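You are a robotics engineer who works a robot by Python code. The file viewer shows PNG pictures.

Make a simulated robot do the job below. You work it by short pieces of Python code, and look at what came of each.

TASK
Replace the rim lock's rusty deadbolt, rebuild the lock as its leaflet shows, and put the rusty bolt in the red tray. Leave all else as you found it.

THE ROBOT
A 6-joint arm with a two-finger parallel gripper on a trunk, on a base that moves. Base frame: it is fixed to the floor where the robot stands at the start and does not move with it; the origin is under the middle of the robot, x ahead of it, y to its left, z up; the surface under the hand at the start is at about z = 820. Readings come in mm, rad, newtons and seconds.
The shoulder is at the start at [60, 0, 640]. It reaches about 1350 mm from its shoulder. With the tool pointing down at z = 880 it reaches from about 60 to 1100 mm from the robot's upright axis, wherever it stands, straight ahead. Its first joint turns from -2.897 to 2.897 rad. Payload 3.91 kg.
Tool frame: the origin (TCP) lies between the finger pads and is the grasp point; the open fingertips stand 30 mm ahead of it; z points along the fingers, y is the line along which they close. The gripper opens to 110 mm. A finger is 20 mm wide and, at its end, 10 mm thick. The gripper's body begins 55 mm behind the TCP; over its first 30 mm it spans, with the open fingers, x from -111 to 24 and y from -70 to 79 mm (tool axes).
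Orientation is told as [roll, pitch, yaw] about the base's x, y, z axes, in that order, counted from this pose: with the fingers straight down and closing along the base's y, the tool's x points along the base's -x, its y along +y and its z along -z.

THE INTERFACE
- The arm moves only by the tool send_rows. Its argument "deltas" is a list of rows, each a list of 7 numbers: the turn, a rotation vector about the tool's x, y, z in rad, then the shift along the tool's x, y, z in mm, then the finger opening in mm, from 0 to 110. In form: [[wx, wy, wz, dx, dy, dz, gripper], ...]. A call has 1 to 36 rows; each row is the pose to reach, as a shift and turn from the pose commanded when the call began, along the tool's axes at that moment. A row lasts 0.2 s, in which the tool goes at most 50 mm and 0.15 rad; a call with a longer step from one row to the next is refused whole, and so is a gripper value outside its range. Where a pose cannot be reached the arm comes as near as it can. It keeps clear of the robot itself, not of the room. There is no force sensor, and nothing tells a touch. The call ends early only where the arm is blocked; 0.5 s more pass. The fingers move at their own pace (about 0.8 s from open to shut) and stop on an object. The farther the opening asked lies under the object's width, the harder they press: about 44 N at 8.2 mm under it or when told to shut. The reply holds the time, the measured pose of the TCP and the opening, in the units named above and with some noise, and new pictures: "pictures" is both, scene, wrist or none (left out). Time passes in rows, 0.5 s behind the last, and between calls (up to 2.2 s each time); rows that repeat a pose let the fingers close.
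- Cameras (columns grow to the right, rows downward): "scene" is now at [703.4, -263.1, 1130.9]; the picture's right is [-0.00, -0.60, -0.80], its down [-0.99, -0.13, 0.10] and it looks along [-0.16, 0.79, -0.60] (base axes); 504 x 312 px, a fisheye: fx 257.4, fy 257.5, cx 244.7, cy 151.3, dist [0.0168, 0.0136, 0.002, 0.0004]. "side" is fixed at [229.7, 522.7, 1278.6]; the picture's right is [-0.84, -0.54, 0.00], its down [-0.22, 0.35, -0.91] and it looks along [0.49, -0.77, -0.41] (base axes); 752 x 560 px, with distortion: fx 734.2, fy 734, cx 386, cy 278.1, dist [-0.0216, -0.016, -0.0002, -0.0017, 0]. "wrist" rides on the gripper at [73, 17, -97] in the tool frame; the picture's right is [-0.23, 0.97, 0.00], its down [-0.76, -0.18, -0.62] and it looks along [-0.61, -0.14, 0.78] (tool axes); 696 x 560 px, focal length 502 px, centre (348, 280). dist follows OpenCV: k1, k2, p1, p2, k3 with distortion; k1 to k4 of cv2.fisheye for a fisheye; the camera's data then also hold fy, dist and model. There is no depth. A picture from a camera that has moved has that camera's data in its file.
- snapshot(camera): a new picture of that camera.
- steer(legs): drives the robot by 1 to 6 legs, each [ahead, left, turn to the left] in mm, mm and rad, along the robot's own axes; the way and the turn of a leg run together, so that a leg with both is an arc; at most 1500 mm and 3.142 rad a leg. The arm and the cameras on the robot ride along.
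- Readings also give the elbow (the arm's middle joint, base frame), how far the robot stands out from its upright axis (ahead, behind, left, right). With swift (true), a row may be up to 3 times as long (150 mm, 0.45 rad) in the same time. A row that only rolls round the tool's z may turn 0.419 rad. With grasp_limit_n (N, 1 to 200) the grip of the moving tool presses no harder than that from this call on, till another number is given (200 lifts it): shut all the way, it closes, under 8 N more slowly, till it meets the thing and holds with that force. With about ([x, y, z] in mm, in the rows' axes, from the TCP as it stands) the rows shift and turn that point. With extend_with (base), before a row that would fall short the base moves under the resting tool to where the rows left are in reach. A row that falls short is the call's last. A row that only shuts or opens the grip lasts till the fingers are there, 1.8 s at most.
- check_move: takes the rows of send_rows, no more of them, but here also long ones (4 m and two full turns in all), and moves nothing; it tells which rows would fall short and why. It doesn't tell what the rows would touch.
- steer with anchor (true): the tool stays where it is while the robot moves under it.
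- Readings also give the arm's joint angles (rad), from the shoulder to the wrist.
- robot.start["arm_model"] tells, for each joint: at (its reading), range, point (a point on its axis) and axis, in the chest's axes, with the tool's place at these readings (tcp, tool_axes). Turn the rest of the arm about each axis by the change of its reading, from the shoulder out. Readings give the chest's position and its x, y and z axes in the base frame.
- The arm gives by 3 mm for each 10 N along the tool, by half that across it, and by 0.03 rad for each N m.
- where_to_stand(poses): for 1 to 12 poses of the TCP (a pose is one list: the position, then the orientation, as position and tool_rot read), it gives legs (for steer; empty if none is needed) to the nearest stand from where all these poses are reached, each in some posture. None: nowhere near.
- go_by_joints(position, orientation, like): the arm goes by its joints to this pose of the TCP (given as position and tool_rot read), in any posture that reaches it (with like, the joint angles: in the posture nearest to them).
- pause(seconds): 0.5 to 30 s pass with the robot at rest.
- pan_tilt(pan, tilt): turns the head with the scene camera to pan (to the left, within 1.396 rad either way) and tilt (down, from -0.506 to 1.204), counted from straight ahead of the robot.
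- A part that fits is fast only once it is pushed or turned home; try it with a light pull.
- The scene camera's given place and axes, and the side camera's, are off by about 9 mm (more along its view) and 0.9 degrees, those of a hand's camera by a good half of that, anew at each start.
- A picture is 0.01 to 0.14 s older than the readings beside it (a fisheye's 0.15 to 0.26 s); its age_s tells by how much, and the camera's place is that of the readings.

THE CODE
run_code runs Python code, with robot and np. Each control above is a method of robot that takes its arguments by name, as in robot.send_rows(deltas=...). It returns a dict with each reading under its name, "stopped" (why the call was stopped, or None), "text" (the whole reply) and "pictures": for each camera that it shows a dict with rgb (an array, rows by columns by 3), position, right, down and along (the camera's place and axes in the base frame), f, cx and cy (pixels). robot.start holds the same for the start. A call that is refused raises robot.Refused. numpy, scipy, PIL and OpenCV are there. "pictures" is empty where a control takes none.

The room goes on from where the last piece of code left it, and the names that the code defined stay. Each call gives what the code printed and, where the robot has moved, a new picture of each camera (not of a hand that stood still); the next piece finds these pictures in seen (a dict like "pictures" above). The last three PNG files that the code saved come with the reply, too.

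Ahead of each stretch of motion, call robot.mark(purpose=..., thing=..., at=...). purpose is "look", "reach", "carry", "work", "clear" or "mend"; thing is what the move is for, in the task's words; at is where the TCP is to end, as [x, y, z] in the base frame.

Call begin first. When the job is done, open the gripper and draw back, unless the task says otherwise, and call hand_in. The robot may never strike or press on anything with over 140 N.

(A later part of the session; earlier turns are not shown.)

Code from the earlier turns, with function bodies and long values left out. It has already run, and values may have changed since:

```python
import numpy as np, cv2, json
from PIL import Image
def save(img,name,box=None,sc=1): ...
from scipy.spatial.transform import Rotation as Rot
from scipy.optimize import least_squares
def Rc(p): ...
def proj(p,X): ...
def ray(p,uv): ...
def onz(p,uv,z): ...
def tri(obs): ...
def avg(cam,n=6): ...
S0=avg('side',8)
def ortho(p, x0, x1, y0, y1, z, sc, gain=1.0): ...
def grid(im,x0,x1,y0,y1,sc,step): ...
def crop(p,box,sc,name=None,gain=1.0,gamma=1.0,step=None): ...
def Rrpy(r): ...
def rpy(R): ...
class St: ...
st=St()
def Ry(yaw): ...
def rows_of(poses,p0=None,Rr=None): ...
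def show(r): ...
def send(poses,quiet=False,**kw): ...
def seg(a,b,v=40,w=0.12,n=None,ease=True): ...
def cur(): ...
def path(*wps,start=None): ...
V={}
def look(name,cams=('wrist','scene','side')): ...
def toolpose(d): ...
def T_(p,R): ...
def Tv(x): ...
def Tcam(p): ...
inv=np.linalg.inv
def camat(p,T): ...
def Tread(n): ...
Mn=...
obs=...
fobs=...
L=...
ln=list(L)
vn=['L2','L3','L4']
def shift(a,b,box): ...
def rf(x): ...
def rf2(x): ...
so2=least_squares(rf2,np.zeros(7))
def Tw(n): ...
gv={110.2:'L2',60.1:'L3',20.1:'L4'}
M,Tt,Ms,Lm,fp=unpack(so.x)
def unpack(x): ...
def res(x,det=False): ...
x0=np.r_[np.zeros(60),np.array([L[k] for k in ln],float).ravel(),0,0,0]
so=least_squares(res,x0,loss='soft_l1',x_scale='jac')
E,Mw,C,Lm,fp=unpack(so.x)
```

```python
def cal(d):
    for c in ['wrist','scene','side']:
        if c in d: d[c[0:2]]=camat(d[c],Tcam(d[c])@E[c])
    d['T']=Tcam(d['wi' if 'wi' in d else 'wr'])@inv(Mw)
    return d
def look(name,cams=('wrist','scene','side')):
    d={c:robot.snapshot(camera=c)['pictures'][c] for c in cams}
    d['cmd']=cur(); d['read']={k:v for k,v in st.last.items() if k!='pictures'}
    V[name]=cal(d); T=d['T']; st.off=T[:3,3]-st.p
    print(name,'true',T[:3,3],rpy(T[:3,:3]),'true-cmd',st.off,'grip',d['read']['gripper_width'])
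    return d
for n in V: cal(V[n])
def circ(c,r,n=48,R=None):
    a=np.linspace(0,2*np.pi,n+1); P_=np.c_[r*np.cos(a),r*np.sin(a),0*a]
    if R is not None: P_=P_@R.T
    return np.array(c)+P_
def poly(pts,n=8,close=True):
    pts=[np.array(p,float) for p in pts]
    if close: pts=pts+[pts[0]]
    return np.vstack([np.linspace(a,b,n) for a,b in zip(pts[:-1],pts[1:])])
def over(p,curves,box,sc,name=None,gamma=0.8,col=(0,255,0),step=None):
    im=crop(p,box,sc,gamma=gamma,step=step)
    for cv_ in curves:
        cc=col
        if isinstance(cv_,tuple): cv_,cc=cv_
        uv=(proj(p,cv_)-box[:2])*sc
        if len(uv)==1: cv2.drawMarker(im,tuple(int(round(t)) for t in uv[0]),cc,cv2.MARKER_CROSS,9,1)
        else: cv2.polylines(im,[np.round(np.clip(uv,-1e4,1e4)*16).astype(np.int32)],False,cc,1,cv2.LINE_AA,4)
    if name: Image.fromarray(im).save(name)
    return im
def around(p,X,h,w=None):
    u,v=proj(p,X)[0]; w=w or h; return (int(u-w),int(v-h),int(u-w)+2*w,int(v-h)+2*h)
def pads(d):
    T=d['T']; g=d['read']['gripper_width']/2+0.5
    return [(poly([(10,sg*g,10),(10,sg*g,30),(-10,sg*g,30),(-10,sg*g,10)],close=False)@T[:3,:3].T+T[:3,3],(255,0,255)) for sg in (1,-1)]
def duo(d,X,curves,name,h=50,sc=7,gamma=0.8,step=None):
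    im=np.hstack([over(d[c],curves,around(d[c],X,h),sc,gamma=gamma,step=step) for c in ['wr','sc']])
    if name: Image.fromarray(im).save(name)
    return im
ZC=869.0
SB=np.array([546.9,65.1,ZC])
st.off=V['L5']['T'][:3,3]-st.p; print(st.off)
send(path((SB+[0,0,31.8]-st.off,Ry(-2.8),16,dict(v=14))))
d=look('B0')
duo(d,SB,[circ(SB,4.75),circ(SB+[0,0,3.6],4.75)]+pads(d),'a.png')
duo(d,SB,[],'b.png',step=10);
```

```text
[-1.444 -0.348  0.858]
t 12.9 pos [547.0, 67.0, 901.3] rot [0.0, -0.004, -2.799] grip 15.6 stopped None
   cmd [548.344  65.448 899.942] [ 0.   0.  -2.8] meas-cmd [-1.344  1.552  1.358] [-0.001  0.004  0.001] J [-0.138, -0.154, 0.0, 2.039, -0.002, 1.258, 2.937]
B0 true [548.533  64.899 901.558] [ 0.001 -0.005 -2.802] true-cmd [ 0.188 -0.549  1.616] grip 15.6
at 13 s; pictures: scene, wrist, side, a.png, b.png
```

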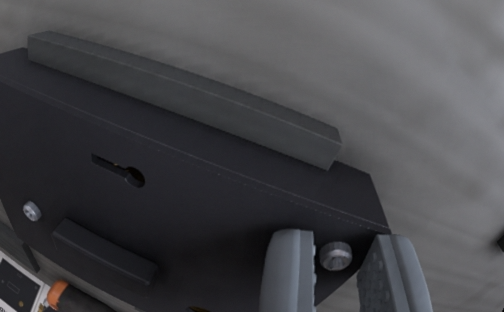

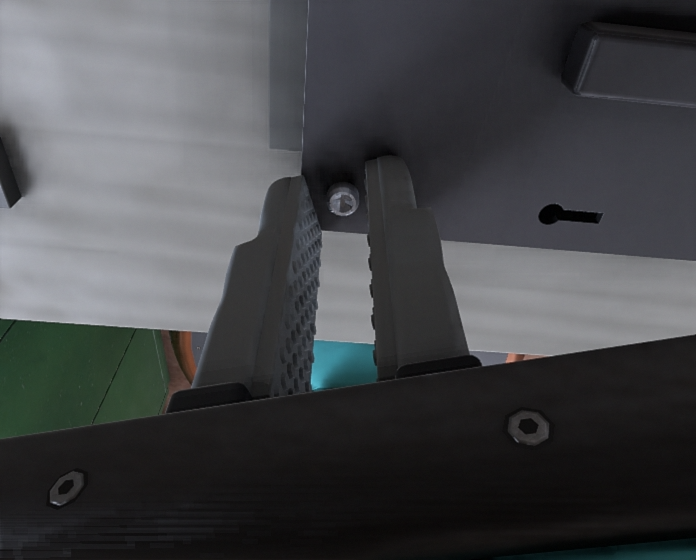

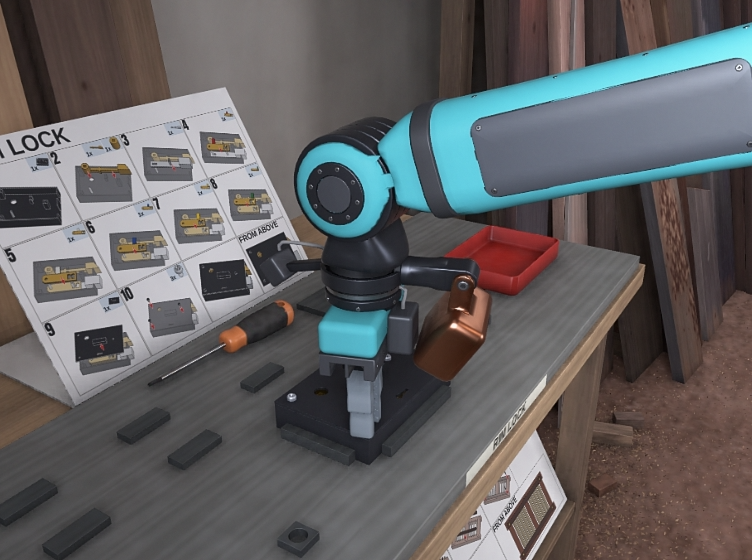

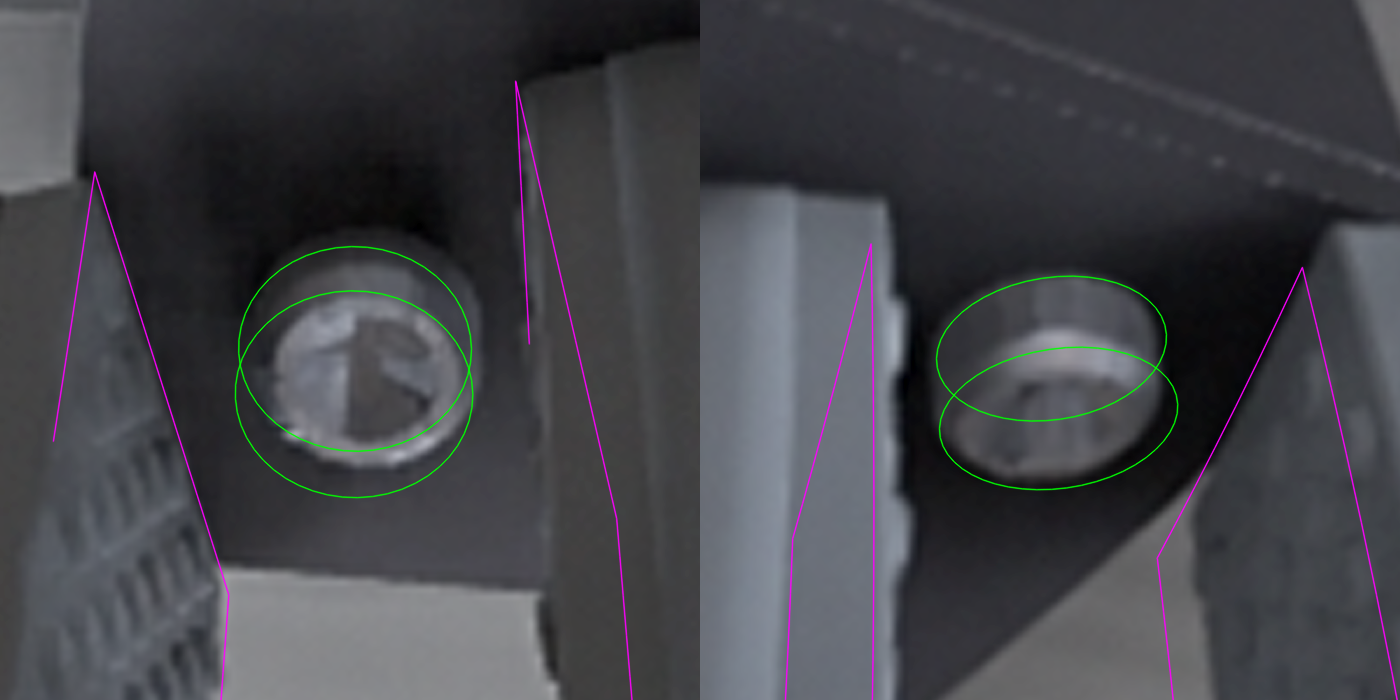

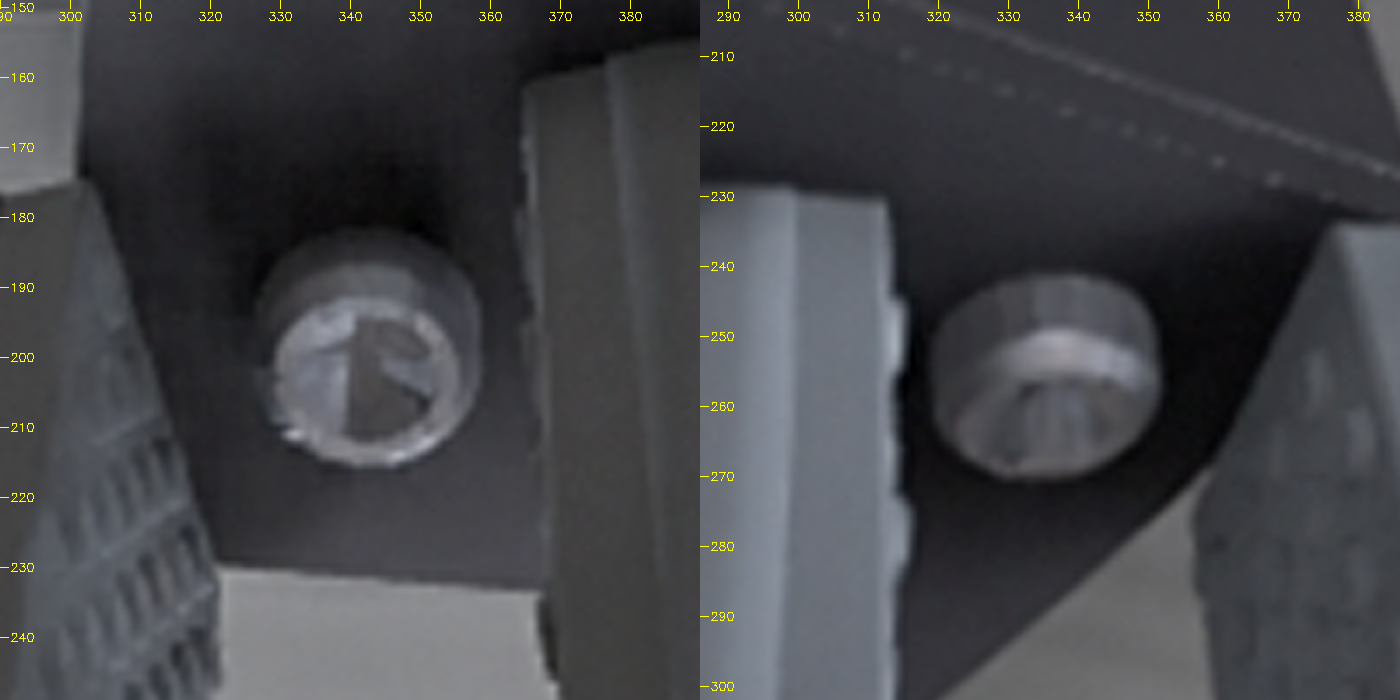

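```python
from scipy.ndimage import map_coordinates, gaussian_filter
def ap(T,X): return np.atleast_2d(X)@T[:3,:3].T+T[:3,3]
def hit(o,X,T,lo,hi):
    # is segment o->X blocked by box lo..hi in frame T
    Ti=inv(T); a=ap(Ti,o)[0]; b=ap(Ti,X); dd=b-a; dd[np.abs(dd)<1e-9]=1e-9
    t1=(np.array(lo)-a)/dd; t2=(np.array(hi)-a)/dd
    tn=np.minimum(t1,t2).max(1); tf=np.maximum(t1,t2).min(1)
    ln_=np.linalg.norm(dd,axis=1)
    return (tn<tf)&(tf>0)&(tn<1-0.6/ln_)&((np.minimum(tf,1)-tn)*ln_>0.3)
def handboxes(T,g,m=1.2):
    h=g/2; B=[(T,(-24-m,-75,-90),(24+m,75,-53))]
    for sg in (1,-1):
        for (t,z0,z1,xw) in [(10.5,-55,30,10),(15,-55,7,10),(19,-55,-10,10),(22,-55,-36,12)]:
            ys=sorted([sg*(h-m),sg*(h+t+m)]); B.append((T,(-xw-m,ys[0],z0),(xw+m,ys[1],z1+m)))
    return B
_pre={}
def pre(p):
    k=id(p['rgb'])
    if k not in _pre: _pre[k]=(p['rgb'],gaussian_filter(np.sqrt(p['rgb'].astype(np.float32)*255+200),(0.6,0.6,0)))
    return _pre[k][1]
def search(p,X,Xt,rng,thr=2.0):
    uv=proj(p,X); t=proj(p,X+Xt*0.05)-uv; t/=np.linalg.norm(t,axis=1)[:,None]+1e-12; n=np.c_[-t[:,1],t[:,0]]
    ss=np.arange(-rng-1,rng+1.01,0.25); im=pre(p); H,W=im.shape[:2]
    prof=0
    for k in (-1,0,1):
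        q=uv[:,None,:]+ss[None,:,None]*n[:,None,:]+k*t[:,None,:]
        prof=prof+np.stack([map_coordinates(im[...,ch],[q[...,1],q[...,0]],order=1,mode='nearest') for ch in range(3)],-1)/3
    g=np.linalg.norm(prof[:,4:]-prof[:,:-4],axis=2)/np.sqrt(3); s2=ss[2:-2]
    gw=g*np.exp(-0.5*(s2/(rng*1.0))**2)[None]
    i=gw.argmax(1); ar=np.arange(len(X))
    for _ in range(4):
        i=np.clip(i,1,len(s2)-2); i=i+np.where(g[ar,i+1]>g[ar,i],1,np.where(g[ar,i-1]>g[ar,i],-1,0))
    ok=(i>1)&(i<len(s2)-2); i=np.clip(i,2,len(s2)-3)
    a,b,c=g[ar,i-2],g[ar,i],g[ar,i+2]; off=s2[i]+0.5*np.clip(0.5*(a-c)/np.minimum(a-2*b+c,-1e-6),-1,1)
    ok&=(b>thr)&(uv[:,0]>3)&(uv[:,0]<W-4)&(uv[:,1]>3)&(uv[:,1]<H-4)&((X-p['position'])@p['along']>5)
    return uv+off[:,None]*n,n,ok,b
def lin(a,b,n=None,m=1.0,ds=2.0):
    a=np.array(a,float);b=np.array(b,float);Ln=np.linalg.norm(b-a); t=(b-a)/Ln
    u=np.linspace(m/Ln,1-m/Ln,n or max(2,int(Ln/ds))); return a+u[:,None]*(b-a),np.tile(t,(len(u),1))
def arc(c,r,a0=0,a1=2*np.pi,n=20):
    a=np.linspace(a0,a1,n+1)[:-1]+(a1-a0)/n/2
    return np.array(c,float)+np.c_[r*np.cos(a),r*np.sin(a),0*a],np.c_[-np.sin(a),np.cos(a),0*a]
def cat(*cs): return np.vstack([c[0] for c in cs]),np.vstack([c[1] for c in cs])
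def xf(T,c): return ap(T,c[0]),c[1]@T[:3,:3].T
def Tz(p,yaw): return T_(p,Rot.from_rotvec([0,0,yaw]).as_matrix())
def edgefit(fun,x0,prior,rngs=(5,3,2,1.5),sig=0.6,thr=2.0,verbose=True):
    # fun(x)-> list of (cam,(X,tangent),boxes)
    x=np.array(x0,float)
    for rng in rngs:
        D=[]
        for cam,(X,Xt),boxes in fun(x):
            q,n,ok,b=search(cam,X,Xt,rng,thr)
            for B in boxes: ok&=~hit(cam['position'],X,*B)
            D.append((q,n,ok,np.clip(b/6,0.3,1)))
        def rr(x,split=False):
            o=[(((proj(cam,X[ok])-q[ok])*n[ok]).sum(1)*w[ok]/sig if ok.any() else np.zeros(0)) for (cam,(X,_),_),(q,n,ok,w) in zip(fun(x),D)]
            if split: return o
            r=np.concatenate(o); cs=max(1.0,rng/2)
            return np.r_[np.sign(r)*cs*np.sqrt(np.log1p((r/cs)**2)),prior(x)]
        so=least_squares(rr,x,x_scale='jac',max_nfev=25); x=so.x
    o=rr(x,True)
    if verbose: print('n/med',[(len(e),round(float(np.median(np.abs(e))*sig),2)) for e in o if len(e)])
    try: sd=np.sqrt(np.diag(inv(so.jac.T@so.jac)))
    except Exception: sd=None
    return x,sd,D
# cover model in the lock frame (origin: centre of the cover's top)
def coverc(q):
    hx,hy=q[0],q[1]
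    return cat(lin((-hx,hy,0),(hx,hy,0),40),lin((hx,hy,0),(hx,-hy,0),50),lin((hx,-hy,0),(-hx,-hy,0),40),lin((-hx,-hy,0),(-hx,hy,0),50),arc((q[2],q[3],0),q[4],n=24),arc((q[5],q[6],0),q[7],-0.8,np.pi+0.8,n=14))
def fingc(g,c,f):
    h=g/2+f[0]; w=10+f[1]; z=30+f[2]; o=[]
    xs=w if c=='wrist' else -w
    for sg in (1,-1):
        o.append(lin((xs,sg*h,z),(xs,sg*(h+3),z),4,m=0.8)); o.append(lin((xs,sg*h,z),(xs,sg*h,z-(40 if c=='wrist' else 10)),8))
    o.append(lin((w,-h,z),(-w,-h,z),8))
    if g>50: o.append(lin((w,h,z),(-w,h,z),8))
    return cat(*o)
VN=['L2','L3','L5','B0']
Ms0=Mw@inv(C['L3','wrist'])@C['L3','scene']
def un(x):
    mw=Mw@Tv(x[0:6]); ms=Ms0@Tv(x[6:12]); wo=x[12:15]; TL_=T_([590.8,-2.8,869]+x[15:18],Rot.from_rotvec([x[18],x[19],0.0125+x[20]]).as_matrix())
    return mw,ms,wo,TL_,x[21:29],x[29:32],{n:V[n]['T']@Tv(x[32+6*i:38+6*i]) for i,n in enumerate(VN)}
def camsof(T,mw,ms,wo,d):
    Ts=T@ms; Ts[:3,3]+=wo
    return camat(d['wrist'],T@mw),camat(d['scene'],Ts)
def fun(x):
    mw,ms,wo,TL_,q,f,Ts=un(x); o=[]; cc=xf(TL_,coverc(q))
    for n in VN:
        g=V[n]['read']['gripper_width']
        for c,cam in zip(['wrist','scene'],camsof(Ts[n],mw,ms,wo,V[n])):
            o.append((cam,cc,handboxes(Ts[n],g)+[(TL_,(-8,-25,0),(8,25,11))])); o.append((cam,xf(Ts[n],fingc(g,c,f)),[]))
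    return o
def prior(x):
    r=list(x[0:6]/np.array([3,3,3,.01,.01,.01]))+list(x[6:12]/np.array([3,3,3,.01,.01,.01]))+list(x[12:15]/3)+list(x[18:20]/0.002)+[(x[29]-0.6)/.5,x[30]/.3,x[31]/.1]
    for i in range(len(VN)): r+=list(x[32+6*i:38+6*i]/np.array([.5,.5,.5,.001,.001,.001]))
    return np.array(r)
x0=np.zeros(32+6*len(VN)); x0[21:29]=[55,80,27.4,42.3,7,-43.2,8.2,3]; x0[29]=0.7
x0[12:15]=[0.8,1.8,0]; x0[6:9]=-(V['L3']['T']@Ms0)[:3,:3].T@x0[12:15]
xc,sd,D=edgefit(fun,x0,prior,rngs=(5,3,2,1.5))
mw,ms,wo,TL,cq,ff,Ts=un(xc)
print(xc[:21]);print(sd[:21]);print(cq,ff); print(mw[:3,3],ms[:3,3],wo,TL[:3,3])
for n in VN: print(n,Ts[n][:3,3],rpy(Ts[n][:3,:3]),'-cmd',Ts[n][:3,3]-V[n]['cmd'][0],'-read',Ts[n][:3,3]-V[n]['read']['position'],'-wr',Ts[n][:3,3]-V[n]['T'][:3,3])
def drawfit(fun,x,D,idx,sc,box=None):
    items=fun(x); cam=items[idx[0]][0]; H,W=cam['rgb'].shape[:2]; box=box or (0,0,W,H)
    im=crop(cam,box,sc,gamma=0.75)
    for i in idx:
        cam,(X,_),_=items[i]; q,n,ok,w=D[i]
        for a,b,k in zip((proj(cam,X)-box[:2])*sc,(q-box[:2])*sc,ok):
            if np.abs(a).max()>5000: continue
            cv2.circle(im,(int(a[0]*16),int(a[1]*16)),20,(0,255,0) if k else (0,100,255),-1,cv2.LINE_AA,4)
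            if k: cv2.line(im,(int(a[0]*16),int(a[1]*16)),(int(b[0]*16),int(b[1]*16)),(255,0,0),1,cv2.LINE_AA,4)
    return im
Image.fromarray(drawfit(fun,xc,D,[12,13],2)).save('a.png');Image.fromarray(drawfit(fun,xc,D,[14,15],3)).save('b.png');Image.fromarray(drawfit(fun,xc,D,[6,7],3)).save('c.png')
```

```text
n/med [(196, 0.12), (33, 0.2), (146, 0.19), (25, 0.17), (136, 0.12), (39, 0.4), (124, 0.2), (34, 0.77), (68, 0.15), (30, 0.27), (171, 0.23), (31, 0.45), (47, 0.25), (32, 0.28), (88, 0.27), (30, 0.41)]
[ 0.068 -0.404  0.045 -0.004 -0.     0.001  1.288 -1.436 -0.962  0.001 -0.003  0.004  0.686  2.007  0.452  0.352  0.033  0.922 -0.    -0.    -0.001]
[0.122 0.214 0.188 0.001 0.001 0.001 0.38  1.028 1.789 0.001 0.001 0.001 0.052 0.032 2.092 0.273 0.269 0.343 0.001 0.001 0.001]
[ 55.12   80.083  27.072  42.34    7.211 -43.101   8.1     3.266] [ 0.708 -0.396 -0.   ]
[ 68.234  17.923 -93.484] [-58.358  19.209 -15.   ] [0.686 2.007 0.452] [591.152  -2.767 869.922]
L2 [558.533  -0.96  991.601] [ 0.002  0.002 -0.001] -cmd [-1.467 -0.96   1.601] -read [-0.267 -2.56   0.301] -wr [-0.825 -0.088 -0.876]
L3 [548.824  34.845 965.62 ] [-0.003  0.001 -1.403] -cmd [-1.176 -0.155  0.62 ] -read [-0.476 -2.555  0.32 ] -wr [ 0.386 -0.091 -0.119]
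L5 [538.925  61.55  940.762] [ 0.002 -0.002 -2.802] -cmd [-1.075 -0.45   0.762] -read [-0.375 -0.75  -0.038] -wr [ 0.369 -0.102 -0.097]
B0 [548.603  65.18  902.65 ] [-0.    -0.008 -2.802] -cmd [ 0.258 -0.268  2.708] -read [ 1.603 -1.82   1.35 ] -wr [0.07  0.281 1.092]
at 13 s; pictures: a.png, b.png, c.png
```

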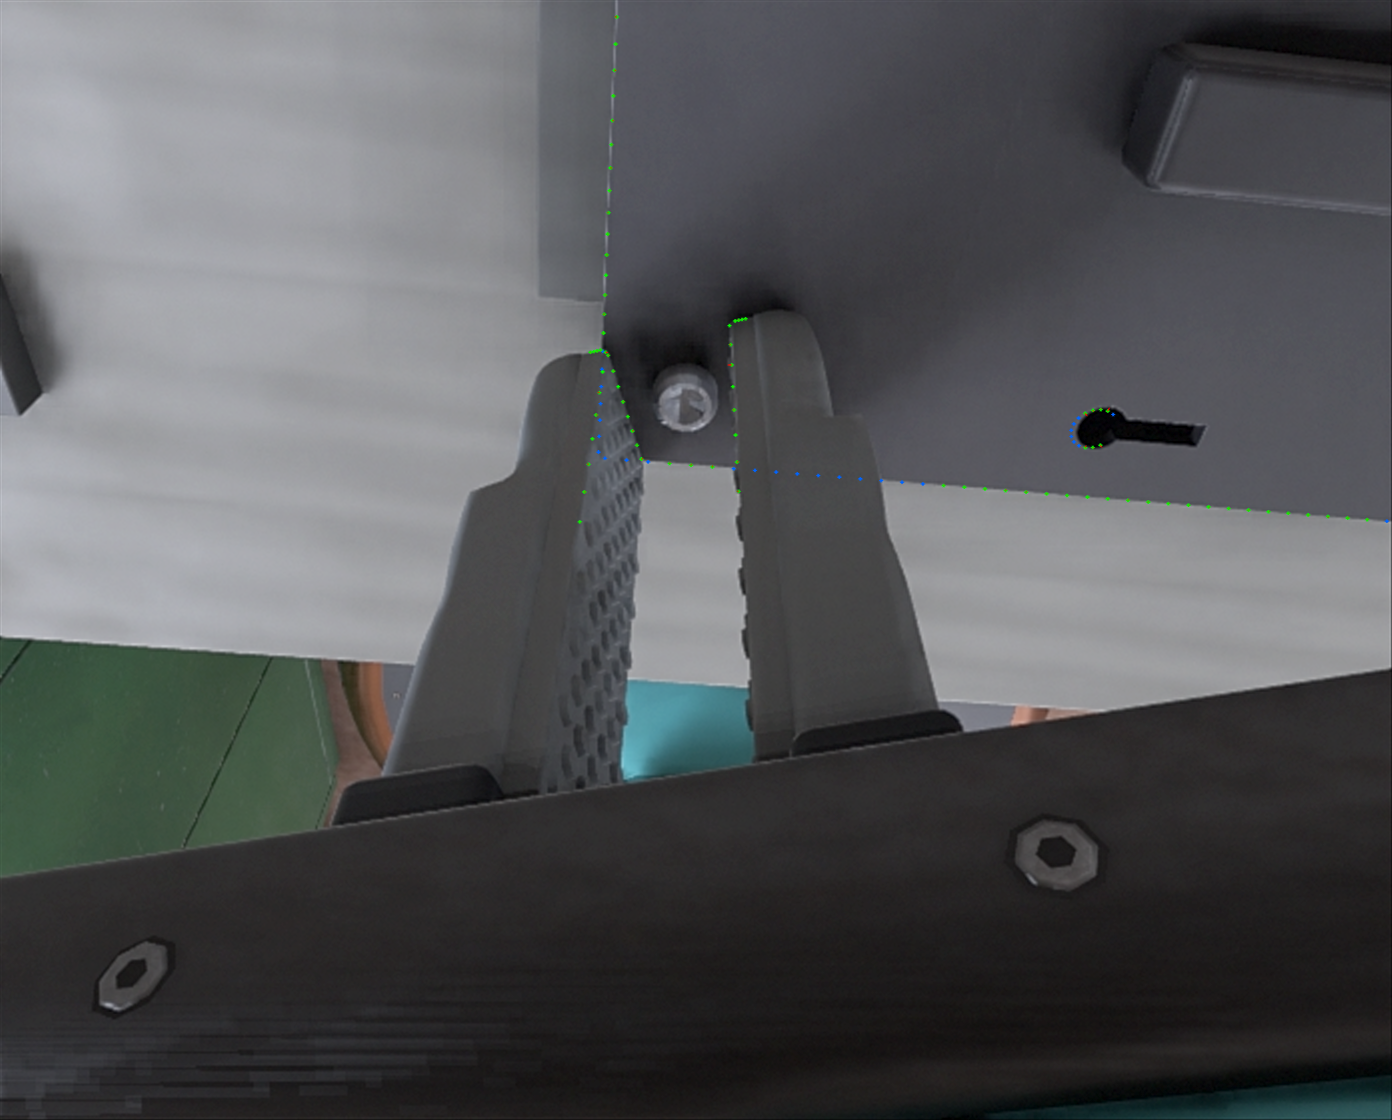

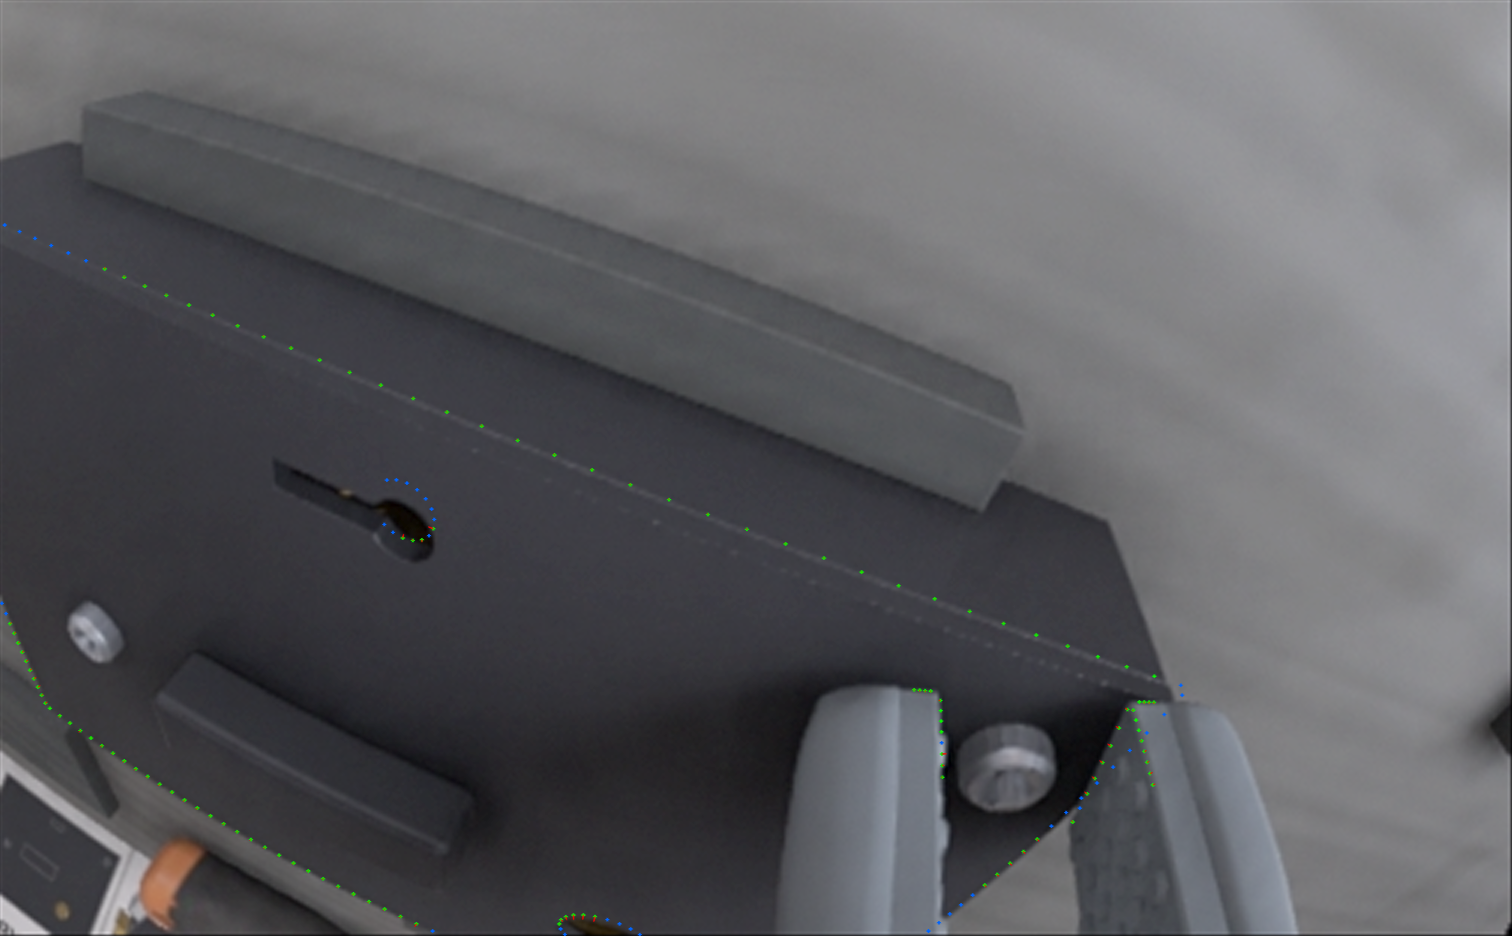

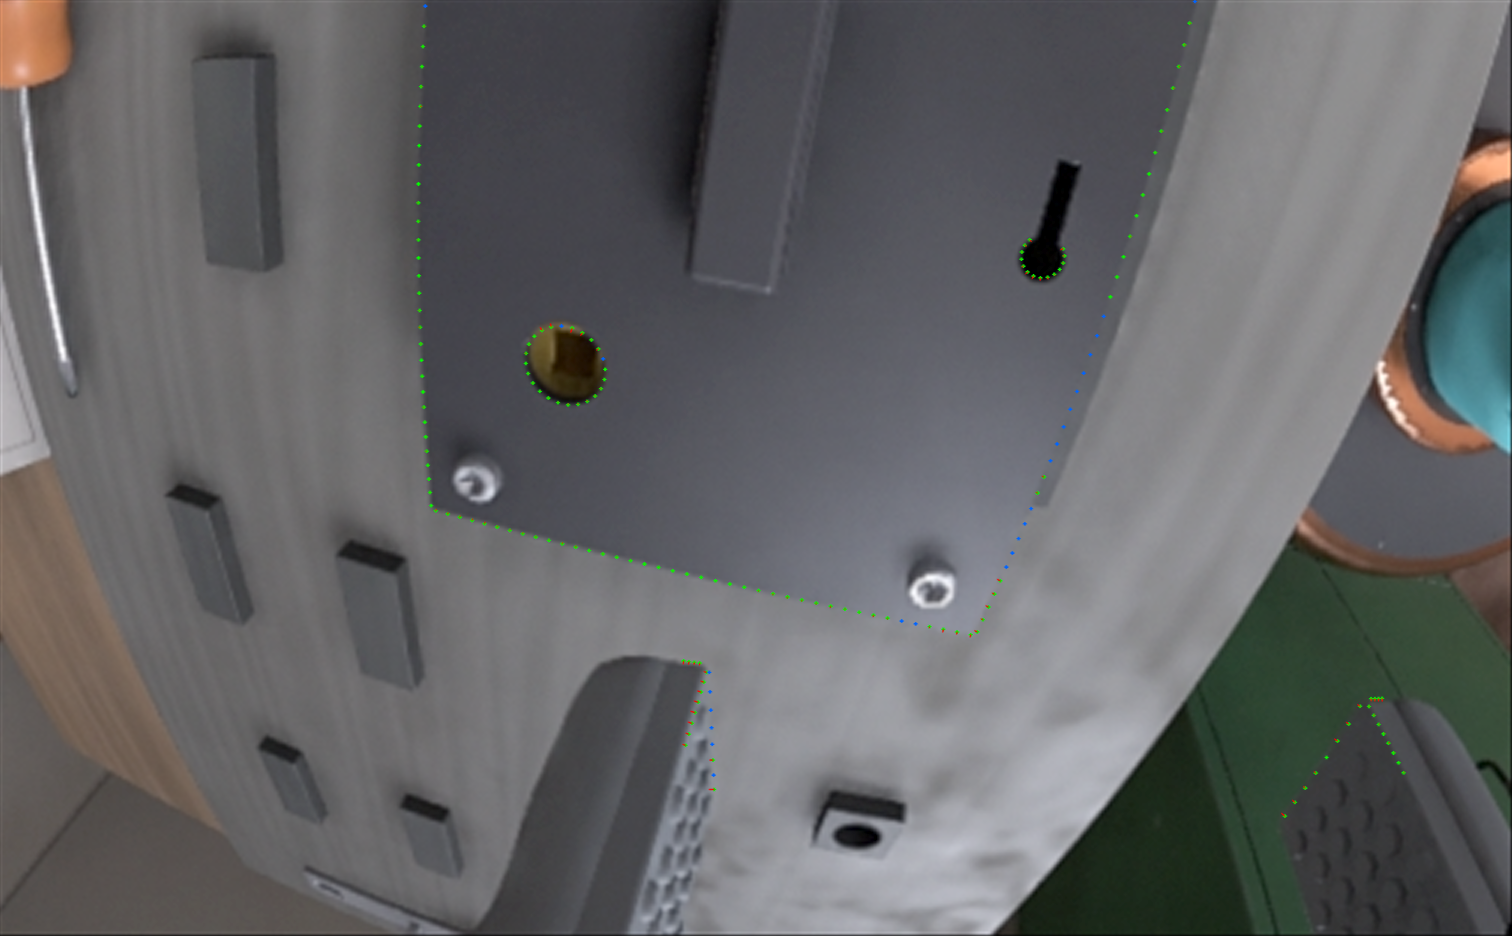

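```python
def Tcmd(d,off=(-1.2,-0.4,0.8)):
    p,R,g=d['cmd']; return T_(p+np.array(off),R@Rot.from_rotvec([0,0.003,0.002]).as_matrix())
for n in V: V[n]['Twr']=V[n]['T']; V[n]['T']=Tcmd(V[n])
x1=xc.copy(); x1[32:]=0; x1[17]=0
for i,n in enumerate(VN[:3]):
    Td=inv(V[n]['T'])@Ts[n]; x1[32+6*i:35+6*i]=Td[:3,3]; x1[35+6*i:38+6*i]=Rot.from_matrix(Td[:3,:3]).as_rotvec()
x1[17]=xc[17]; x1[32+18+2]=-0.7
def prior(x):
    r=list(x[0:6]/np.array([3,3,3,.01,.01,.01]))+list(x[6:12]/np.array([3,3,3,.01,.01,.01]))+list(x[12:15]/np.array([3,3,.3]))+list(x[18:20]/0.002)+[(x[29]-0.6)/.5,x[30]/.3,x[31]/.1]
    for i in range(len(VN)): r+=list(x[32+6*i:38+6*i]/np.array([.5,.5,.5,.0015,.0015,.0015]))
    return np.array(r)
xc,sd,D=edgefit(fun,x1,prior,rngs=(4,3,2,1.5,1.5))
mw,ms,wo,TL,cq,ff,Ts=un(xc)
print(xc[:21]);print(cq,ff); print(mw[:3,3],ms[:3,3],wo,TL[:3,3])
for n in VN: print(n,Ts[n][:3,3],rpy(Ts[n][:3,:3]),'-cmd',Ts[n][:3,3]-V[n]['cmd'][0],'-read',Ts[n][:3,3]-V[n]['read']['position'],'-wr',Ts[n][:3,3]-V[n]['Twr'][:3,3])
Image.fromarray(drawfit(fun,xc,D,[12,13],2)).save('a.png');Image.fromarray(drawfit(fun,xc,D,[14,15],3)).save('b.png')
```

```text
n/med [(196, 0.13), (37, 0.4), (145, 0.17), (25, 0.24), (137, 0.13), (36, 0.29), (125, 0.15), (35, 0.4), (69, 0.16), (30, 0.26), (154, 0.1), (31, 0.36), (54, 0.2), (32, 0.2), (88, 0.18), (29, 0.3)]
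[ 0.031 -1.205  0.018 -0.007 -0.001  0.002  1.077 -1.798 -1.424 -0.002 -0.002  0.004  0.485  2.045  0.003  0.516  0.205  0.297  0.001  0.001 -0.002]
[ 55.144  80.099  27.009  42.357   7.214 -43.208   8.125   3.27 ] [ 0.695  0.169 -0.001]
[ 68.868  18.032 -93.004] [-58.902  19.377 -15.255] [0.485 2.045 0.003] [591.316  -2.595 869.297]
L2 [558.997  -0.577 991.174] [ 0.002  0.003 -0.002] -cmd [-1.003 -0.577  1.174] -read [ 0.197 -2.177 -0.126] -wr [-0.361  0.295 -1.302]
L3 [548.852  34.657 965.241] [-0.     0.003 -1.402] -cmd [-1.148 -0.343  0.241] -read [-0.448 -2.743 -0.059] -wr [ 0.414 -0.279 -0.498]
L5 [538.591  61.493 940.398] [ 0.001  0.001 -2.802] -cmd [-1.409 -0.507  0.398] -read [-0.709 -0.807 -0.402] -wr [ 0.035 -0.159 -0.461]
B0 [547.105  65.276 901.328] [ 0.002  0.004 -2.802] -cmd [-1.24  -0.173  1.386] -read [ 0.105 -1.724  0.028] -wr [-1.428  0.376 -0.23 ]
at 13 s; pictures: a.png, b.png
```

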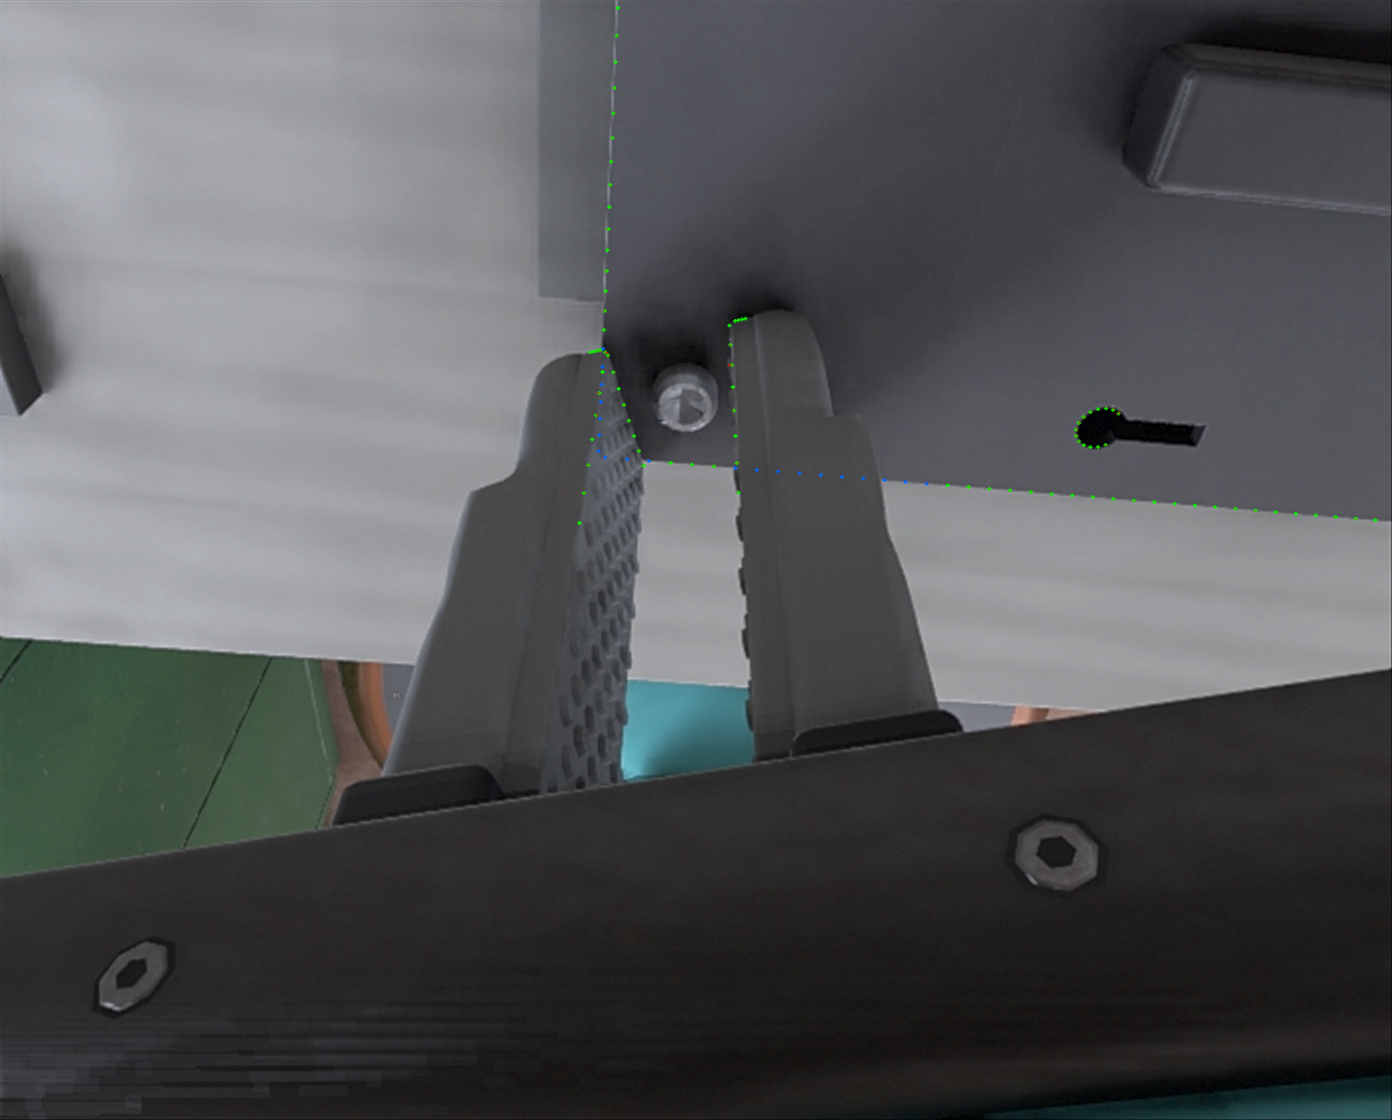

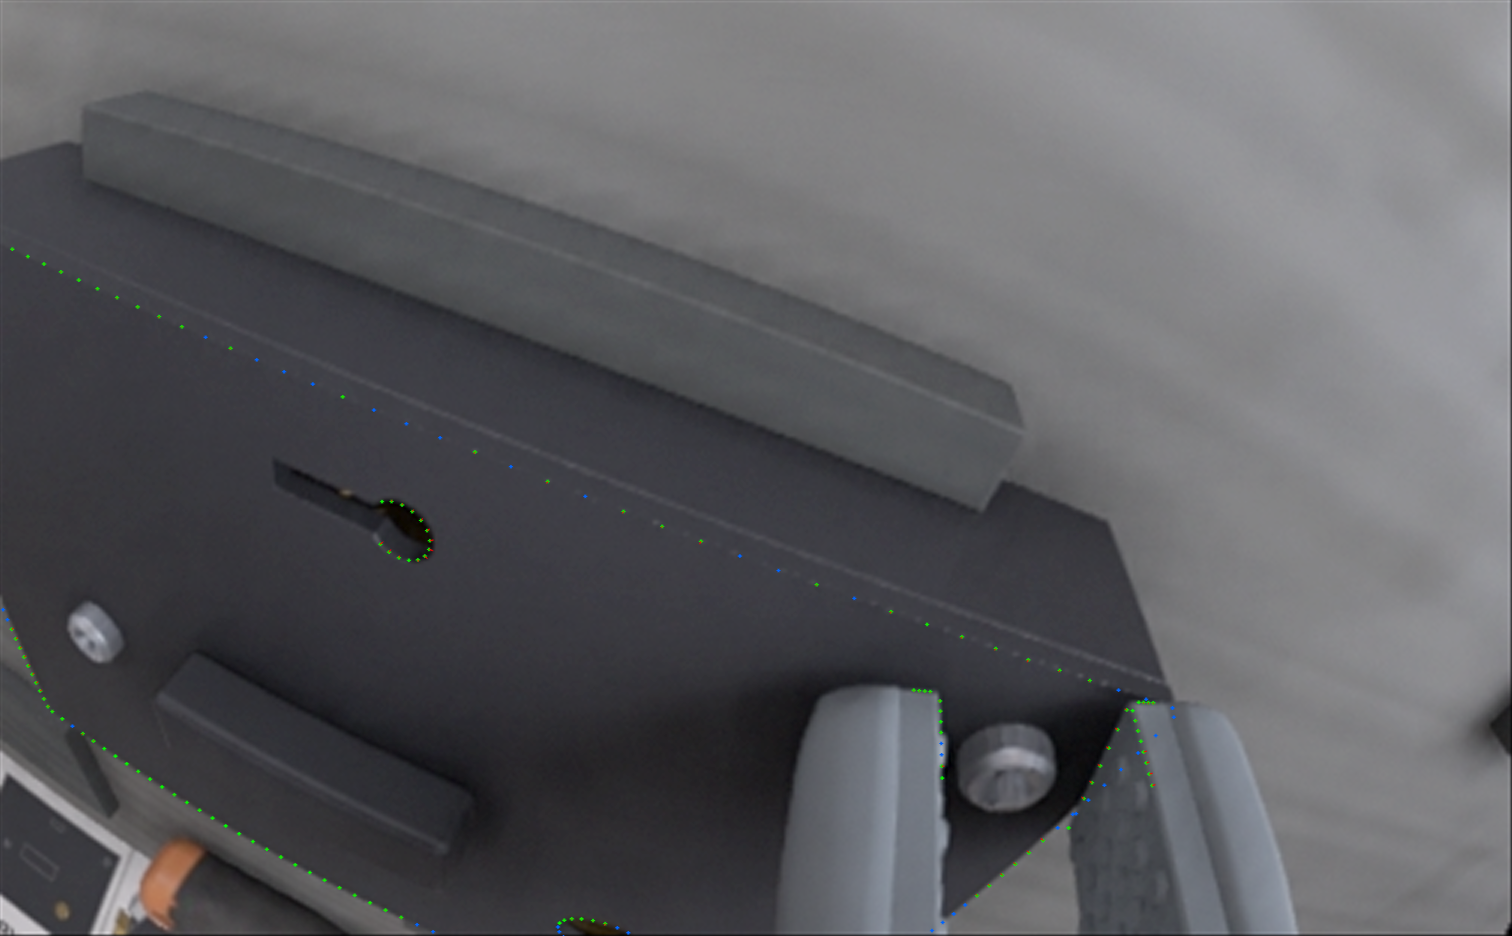

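```python
from scipy.spatial import ConvexHull
TL=Tz(TL[:3,3],Rot.from_matrix(TL[:3,:3]).as_rotvec()[2]); PSI=Rot.from_matrix(TL[:3,:3]).as_rotvec()[2]; print(PSI)
def setT(d,T):
    d['T']=T; d['wr'],d['sc']=camsof(T,mw,ms,wo,d); return d
for n in VN: setT(V[n],Ts[n])
def hb(d,m=1.2): return handboxes(d['T'],d['read']['gripper_width'],m)
def silsel(cam,c,prof,n=40,R=None):
    a=np.linspace(0,2*np.pi,n,endpoint=False); idx=[(i,t) for i in range(len(prof)) for t in a]
    X,_=silpts(c,prof,idx,R); h=ConvexHull(proj(cam,X)).vertices
    return [idx[k] for k in h]
def silpts(c,prof,idx,R=None):
    r=np.array([prof[i][0] for i,t in idx]); z=np.array([prof[i][1] for i,t in idx]); a=np.array([t for i,t in idx])
    X=np.c_[r*np.cos(a),r*np.sin(a),z]; Xt=np.c_[-np.sin(a),np.cos(a),0*a]
    if R is not None: X=X@R.T; Xt=Xt@R.T
    return X+c,Xt
def sprof(q): return [(q[0],0),(q[0],q[1]),(q[2],q[3])]
S_={'A':np.array([633.3,66.2,869.3]),'B':np.array([547.2,65.3,869.3]),'C':np.array([596.8,-48.6,869.3])}
q0=[4.75,2.6,3.7,3.9]
sel=[(k,n,c,silsel(V[n][c],S_[k],sprof(q0))) for k in S_ for n in VN for c in ['wr','sc']]
def fun2(x):
    return [(V[n][c],silpts(np.r_[x[2*'ABC'.index(k):2*'ABC'.index(k)+2],x[10]],sprof(x[6:10]),idx),hb(V[n])) for k,n,c,idx in sel]
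x0=np.r_[S_['A'][:2],S_['B'][:2],S_['C'][:2],q0,869.3]
xs,sd,D=edgefit(fun2,x0,lambda x:(x-x0)/np.array([2]*6+[1,1,1,1,.3]),rngs=(3,2,1.5))
print(xs); SQ=xs[6:10]
for i,k in enumerate('ABC'): S_[k]=np.r_[xs[2*i:2*i+2],TL[2,3]]; print(k,S_[k],ap(inv(TL),S_[k]))
def scurves(c): return [circ(c+[0,0,z],r) for r,z in sprof(SQ)]
d=V['B0']; duo(d,S_['B'],scurves(S_['B'])+pads(d),'a.png'); print(ap(inv(d['T']),S_['B']))
```

```text
0.010055925024379013
n/med [(42, 0.17), (23, 0.27), (44, 0.32), (9, 0.32), (41, 0.28), (29, 0.27), (38, 0.29), (38, 0.42), (39, 0.17), (44, 0.27), (38, 0.27), (37, 0.4), (42, 0.14), (39, 0.2), (44, 0.11), (44, 0.36), (44, 0.24)]
[633.716  66.28  547.373  65.321 596.682 -48.433   4.413   3.328   4.098   3.913 869.088]
A [633.716  66.28  869.297] [[43.091 68.446  0.   ]]
B [547.373  65.321 869.297] [[-43.257  68.355   0.   ]]
C [596.682 -48.433 869.297] [[  4.906 -45.889   0.   ]]
[[ 0.14  -0.015 32.032]]
at 13 s; pictures: a.png
```

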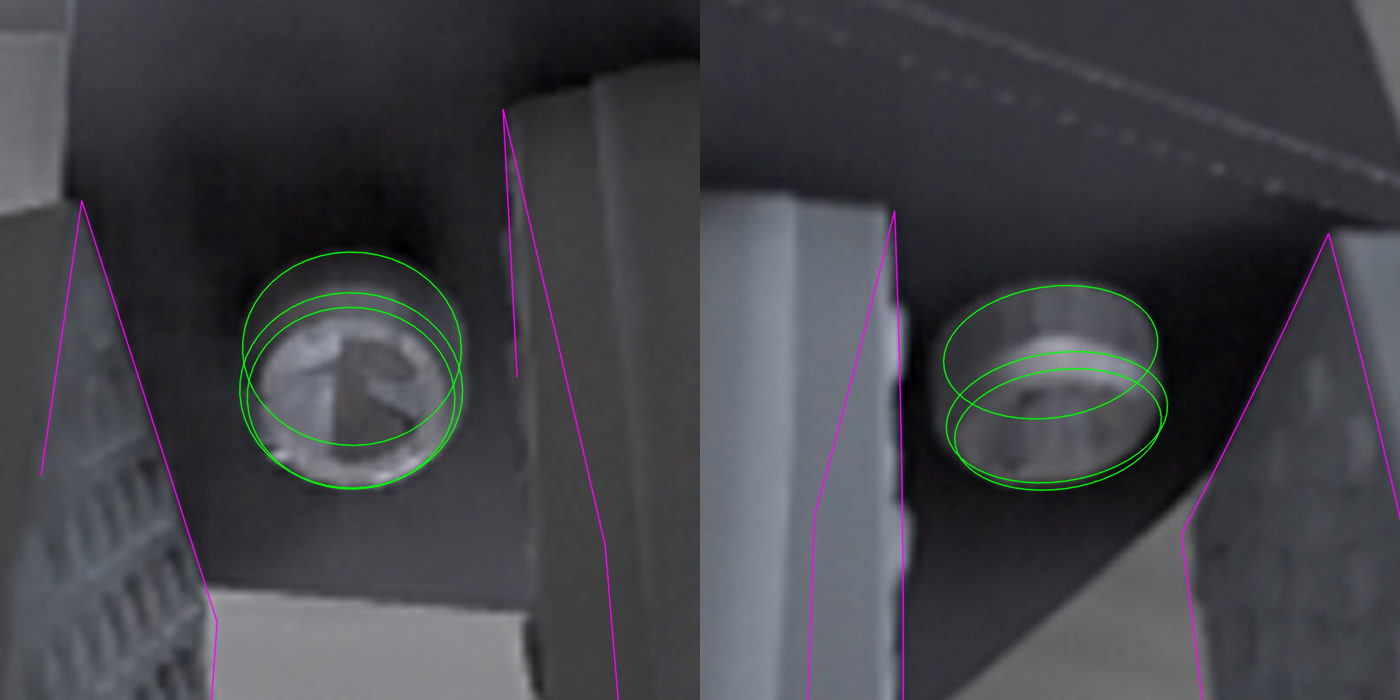

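```python
def hold(g=None,n=1): return [(st.p.copy(),st.R.copy(),st.g if g is None else g)]*n
p=st.p+[0.15,0,-1.6]
send([(p,st.R,13),(p,st.R,13),(p,st.R,0)])
look('B1'); 
robot.mark(purpose='work',thing="near corner screw of the lock's cover",at=p.tolist())
send(path((p,Ry(-2.0),0,dict(w=0.2))))
look('B2')
im=np.vstack([np.hstack([crop(V[n]['wrist'],(300,160,390,240),8,gamma=0.7),crop(V[n]['scene'],(295,215,385,295),8,gamma=0.7)]) for n in ['B1','B2']])
Image.fromarray(im).save('a.png')
```

```text
t 13.8 pos [547.5, 67.0, 901.2] rot [0.002, 0.002, -2.8] grip 8.0 stopped None
   cmd [548.494  65.448 898.342] [ 0.   0.  -2.8] meas-cmd [-0.994  1.552  2.858] [-0.001 -0.003 -0.   ] J [-0.136, -0.155, 0.0, 2.039, 0.0, 1.251, 2.936]
B1 true [548.354  66.241 902.108] [ 0.001  0.002 -2.798] true-cmd [-0.14   0.793  3.766] grip 8.0
t 15.5 pos [547.4, 67.0, 901.2] rot [0.001, 0.001, -2.0] grip 8.0 stopped None
   cmd [548.494  65.448 898.342] [ 0.  0. -2.] meas-cmd [-1.094  1.552  2.858] [ 0.    -0.001 -0.   ] J [-0.136, -0.154, 0.0, 2.039, 0.0, 1.251, 2.136]
B2 true [546.655  65.698 902.144] [ 0.002  0.001 -2.001] true-cmd [-1.839  0.25   3.803] grip 8.0
at 15 s; pictures: scene, wrist, side, a.png
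```

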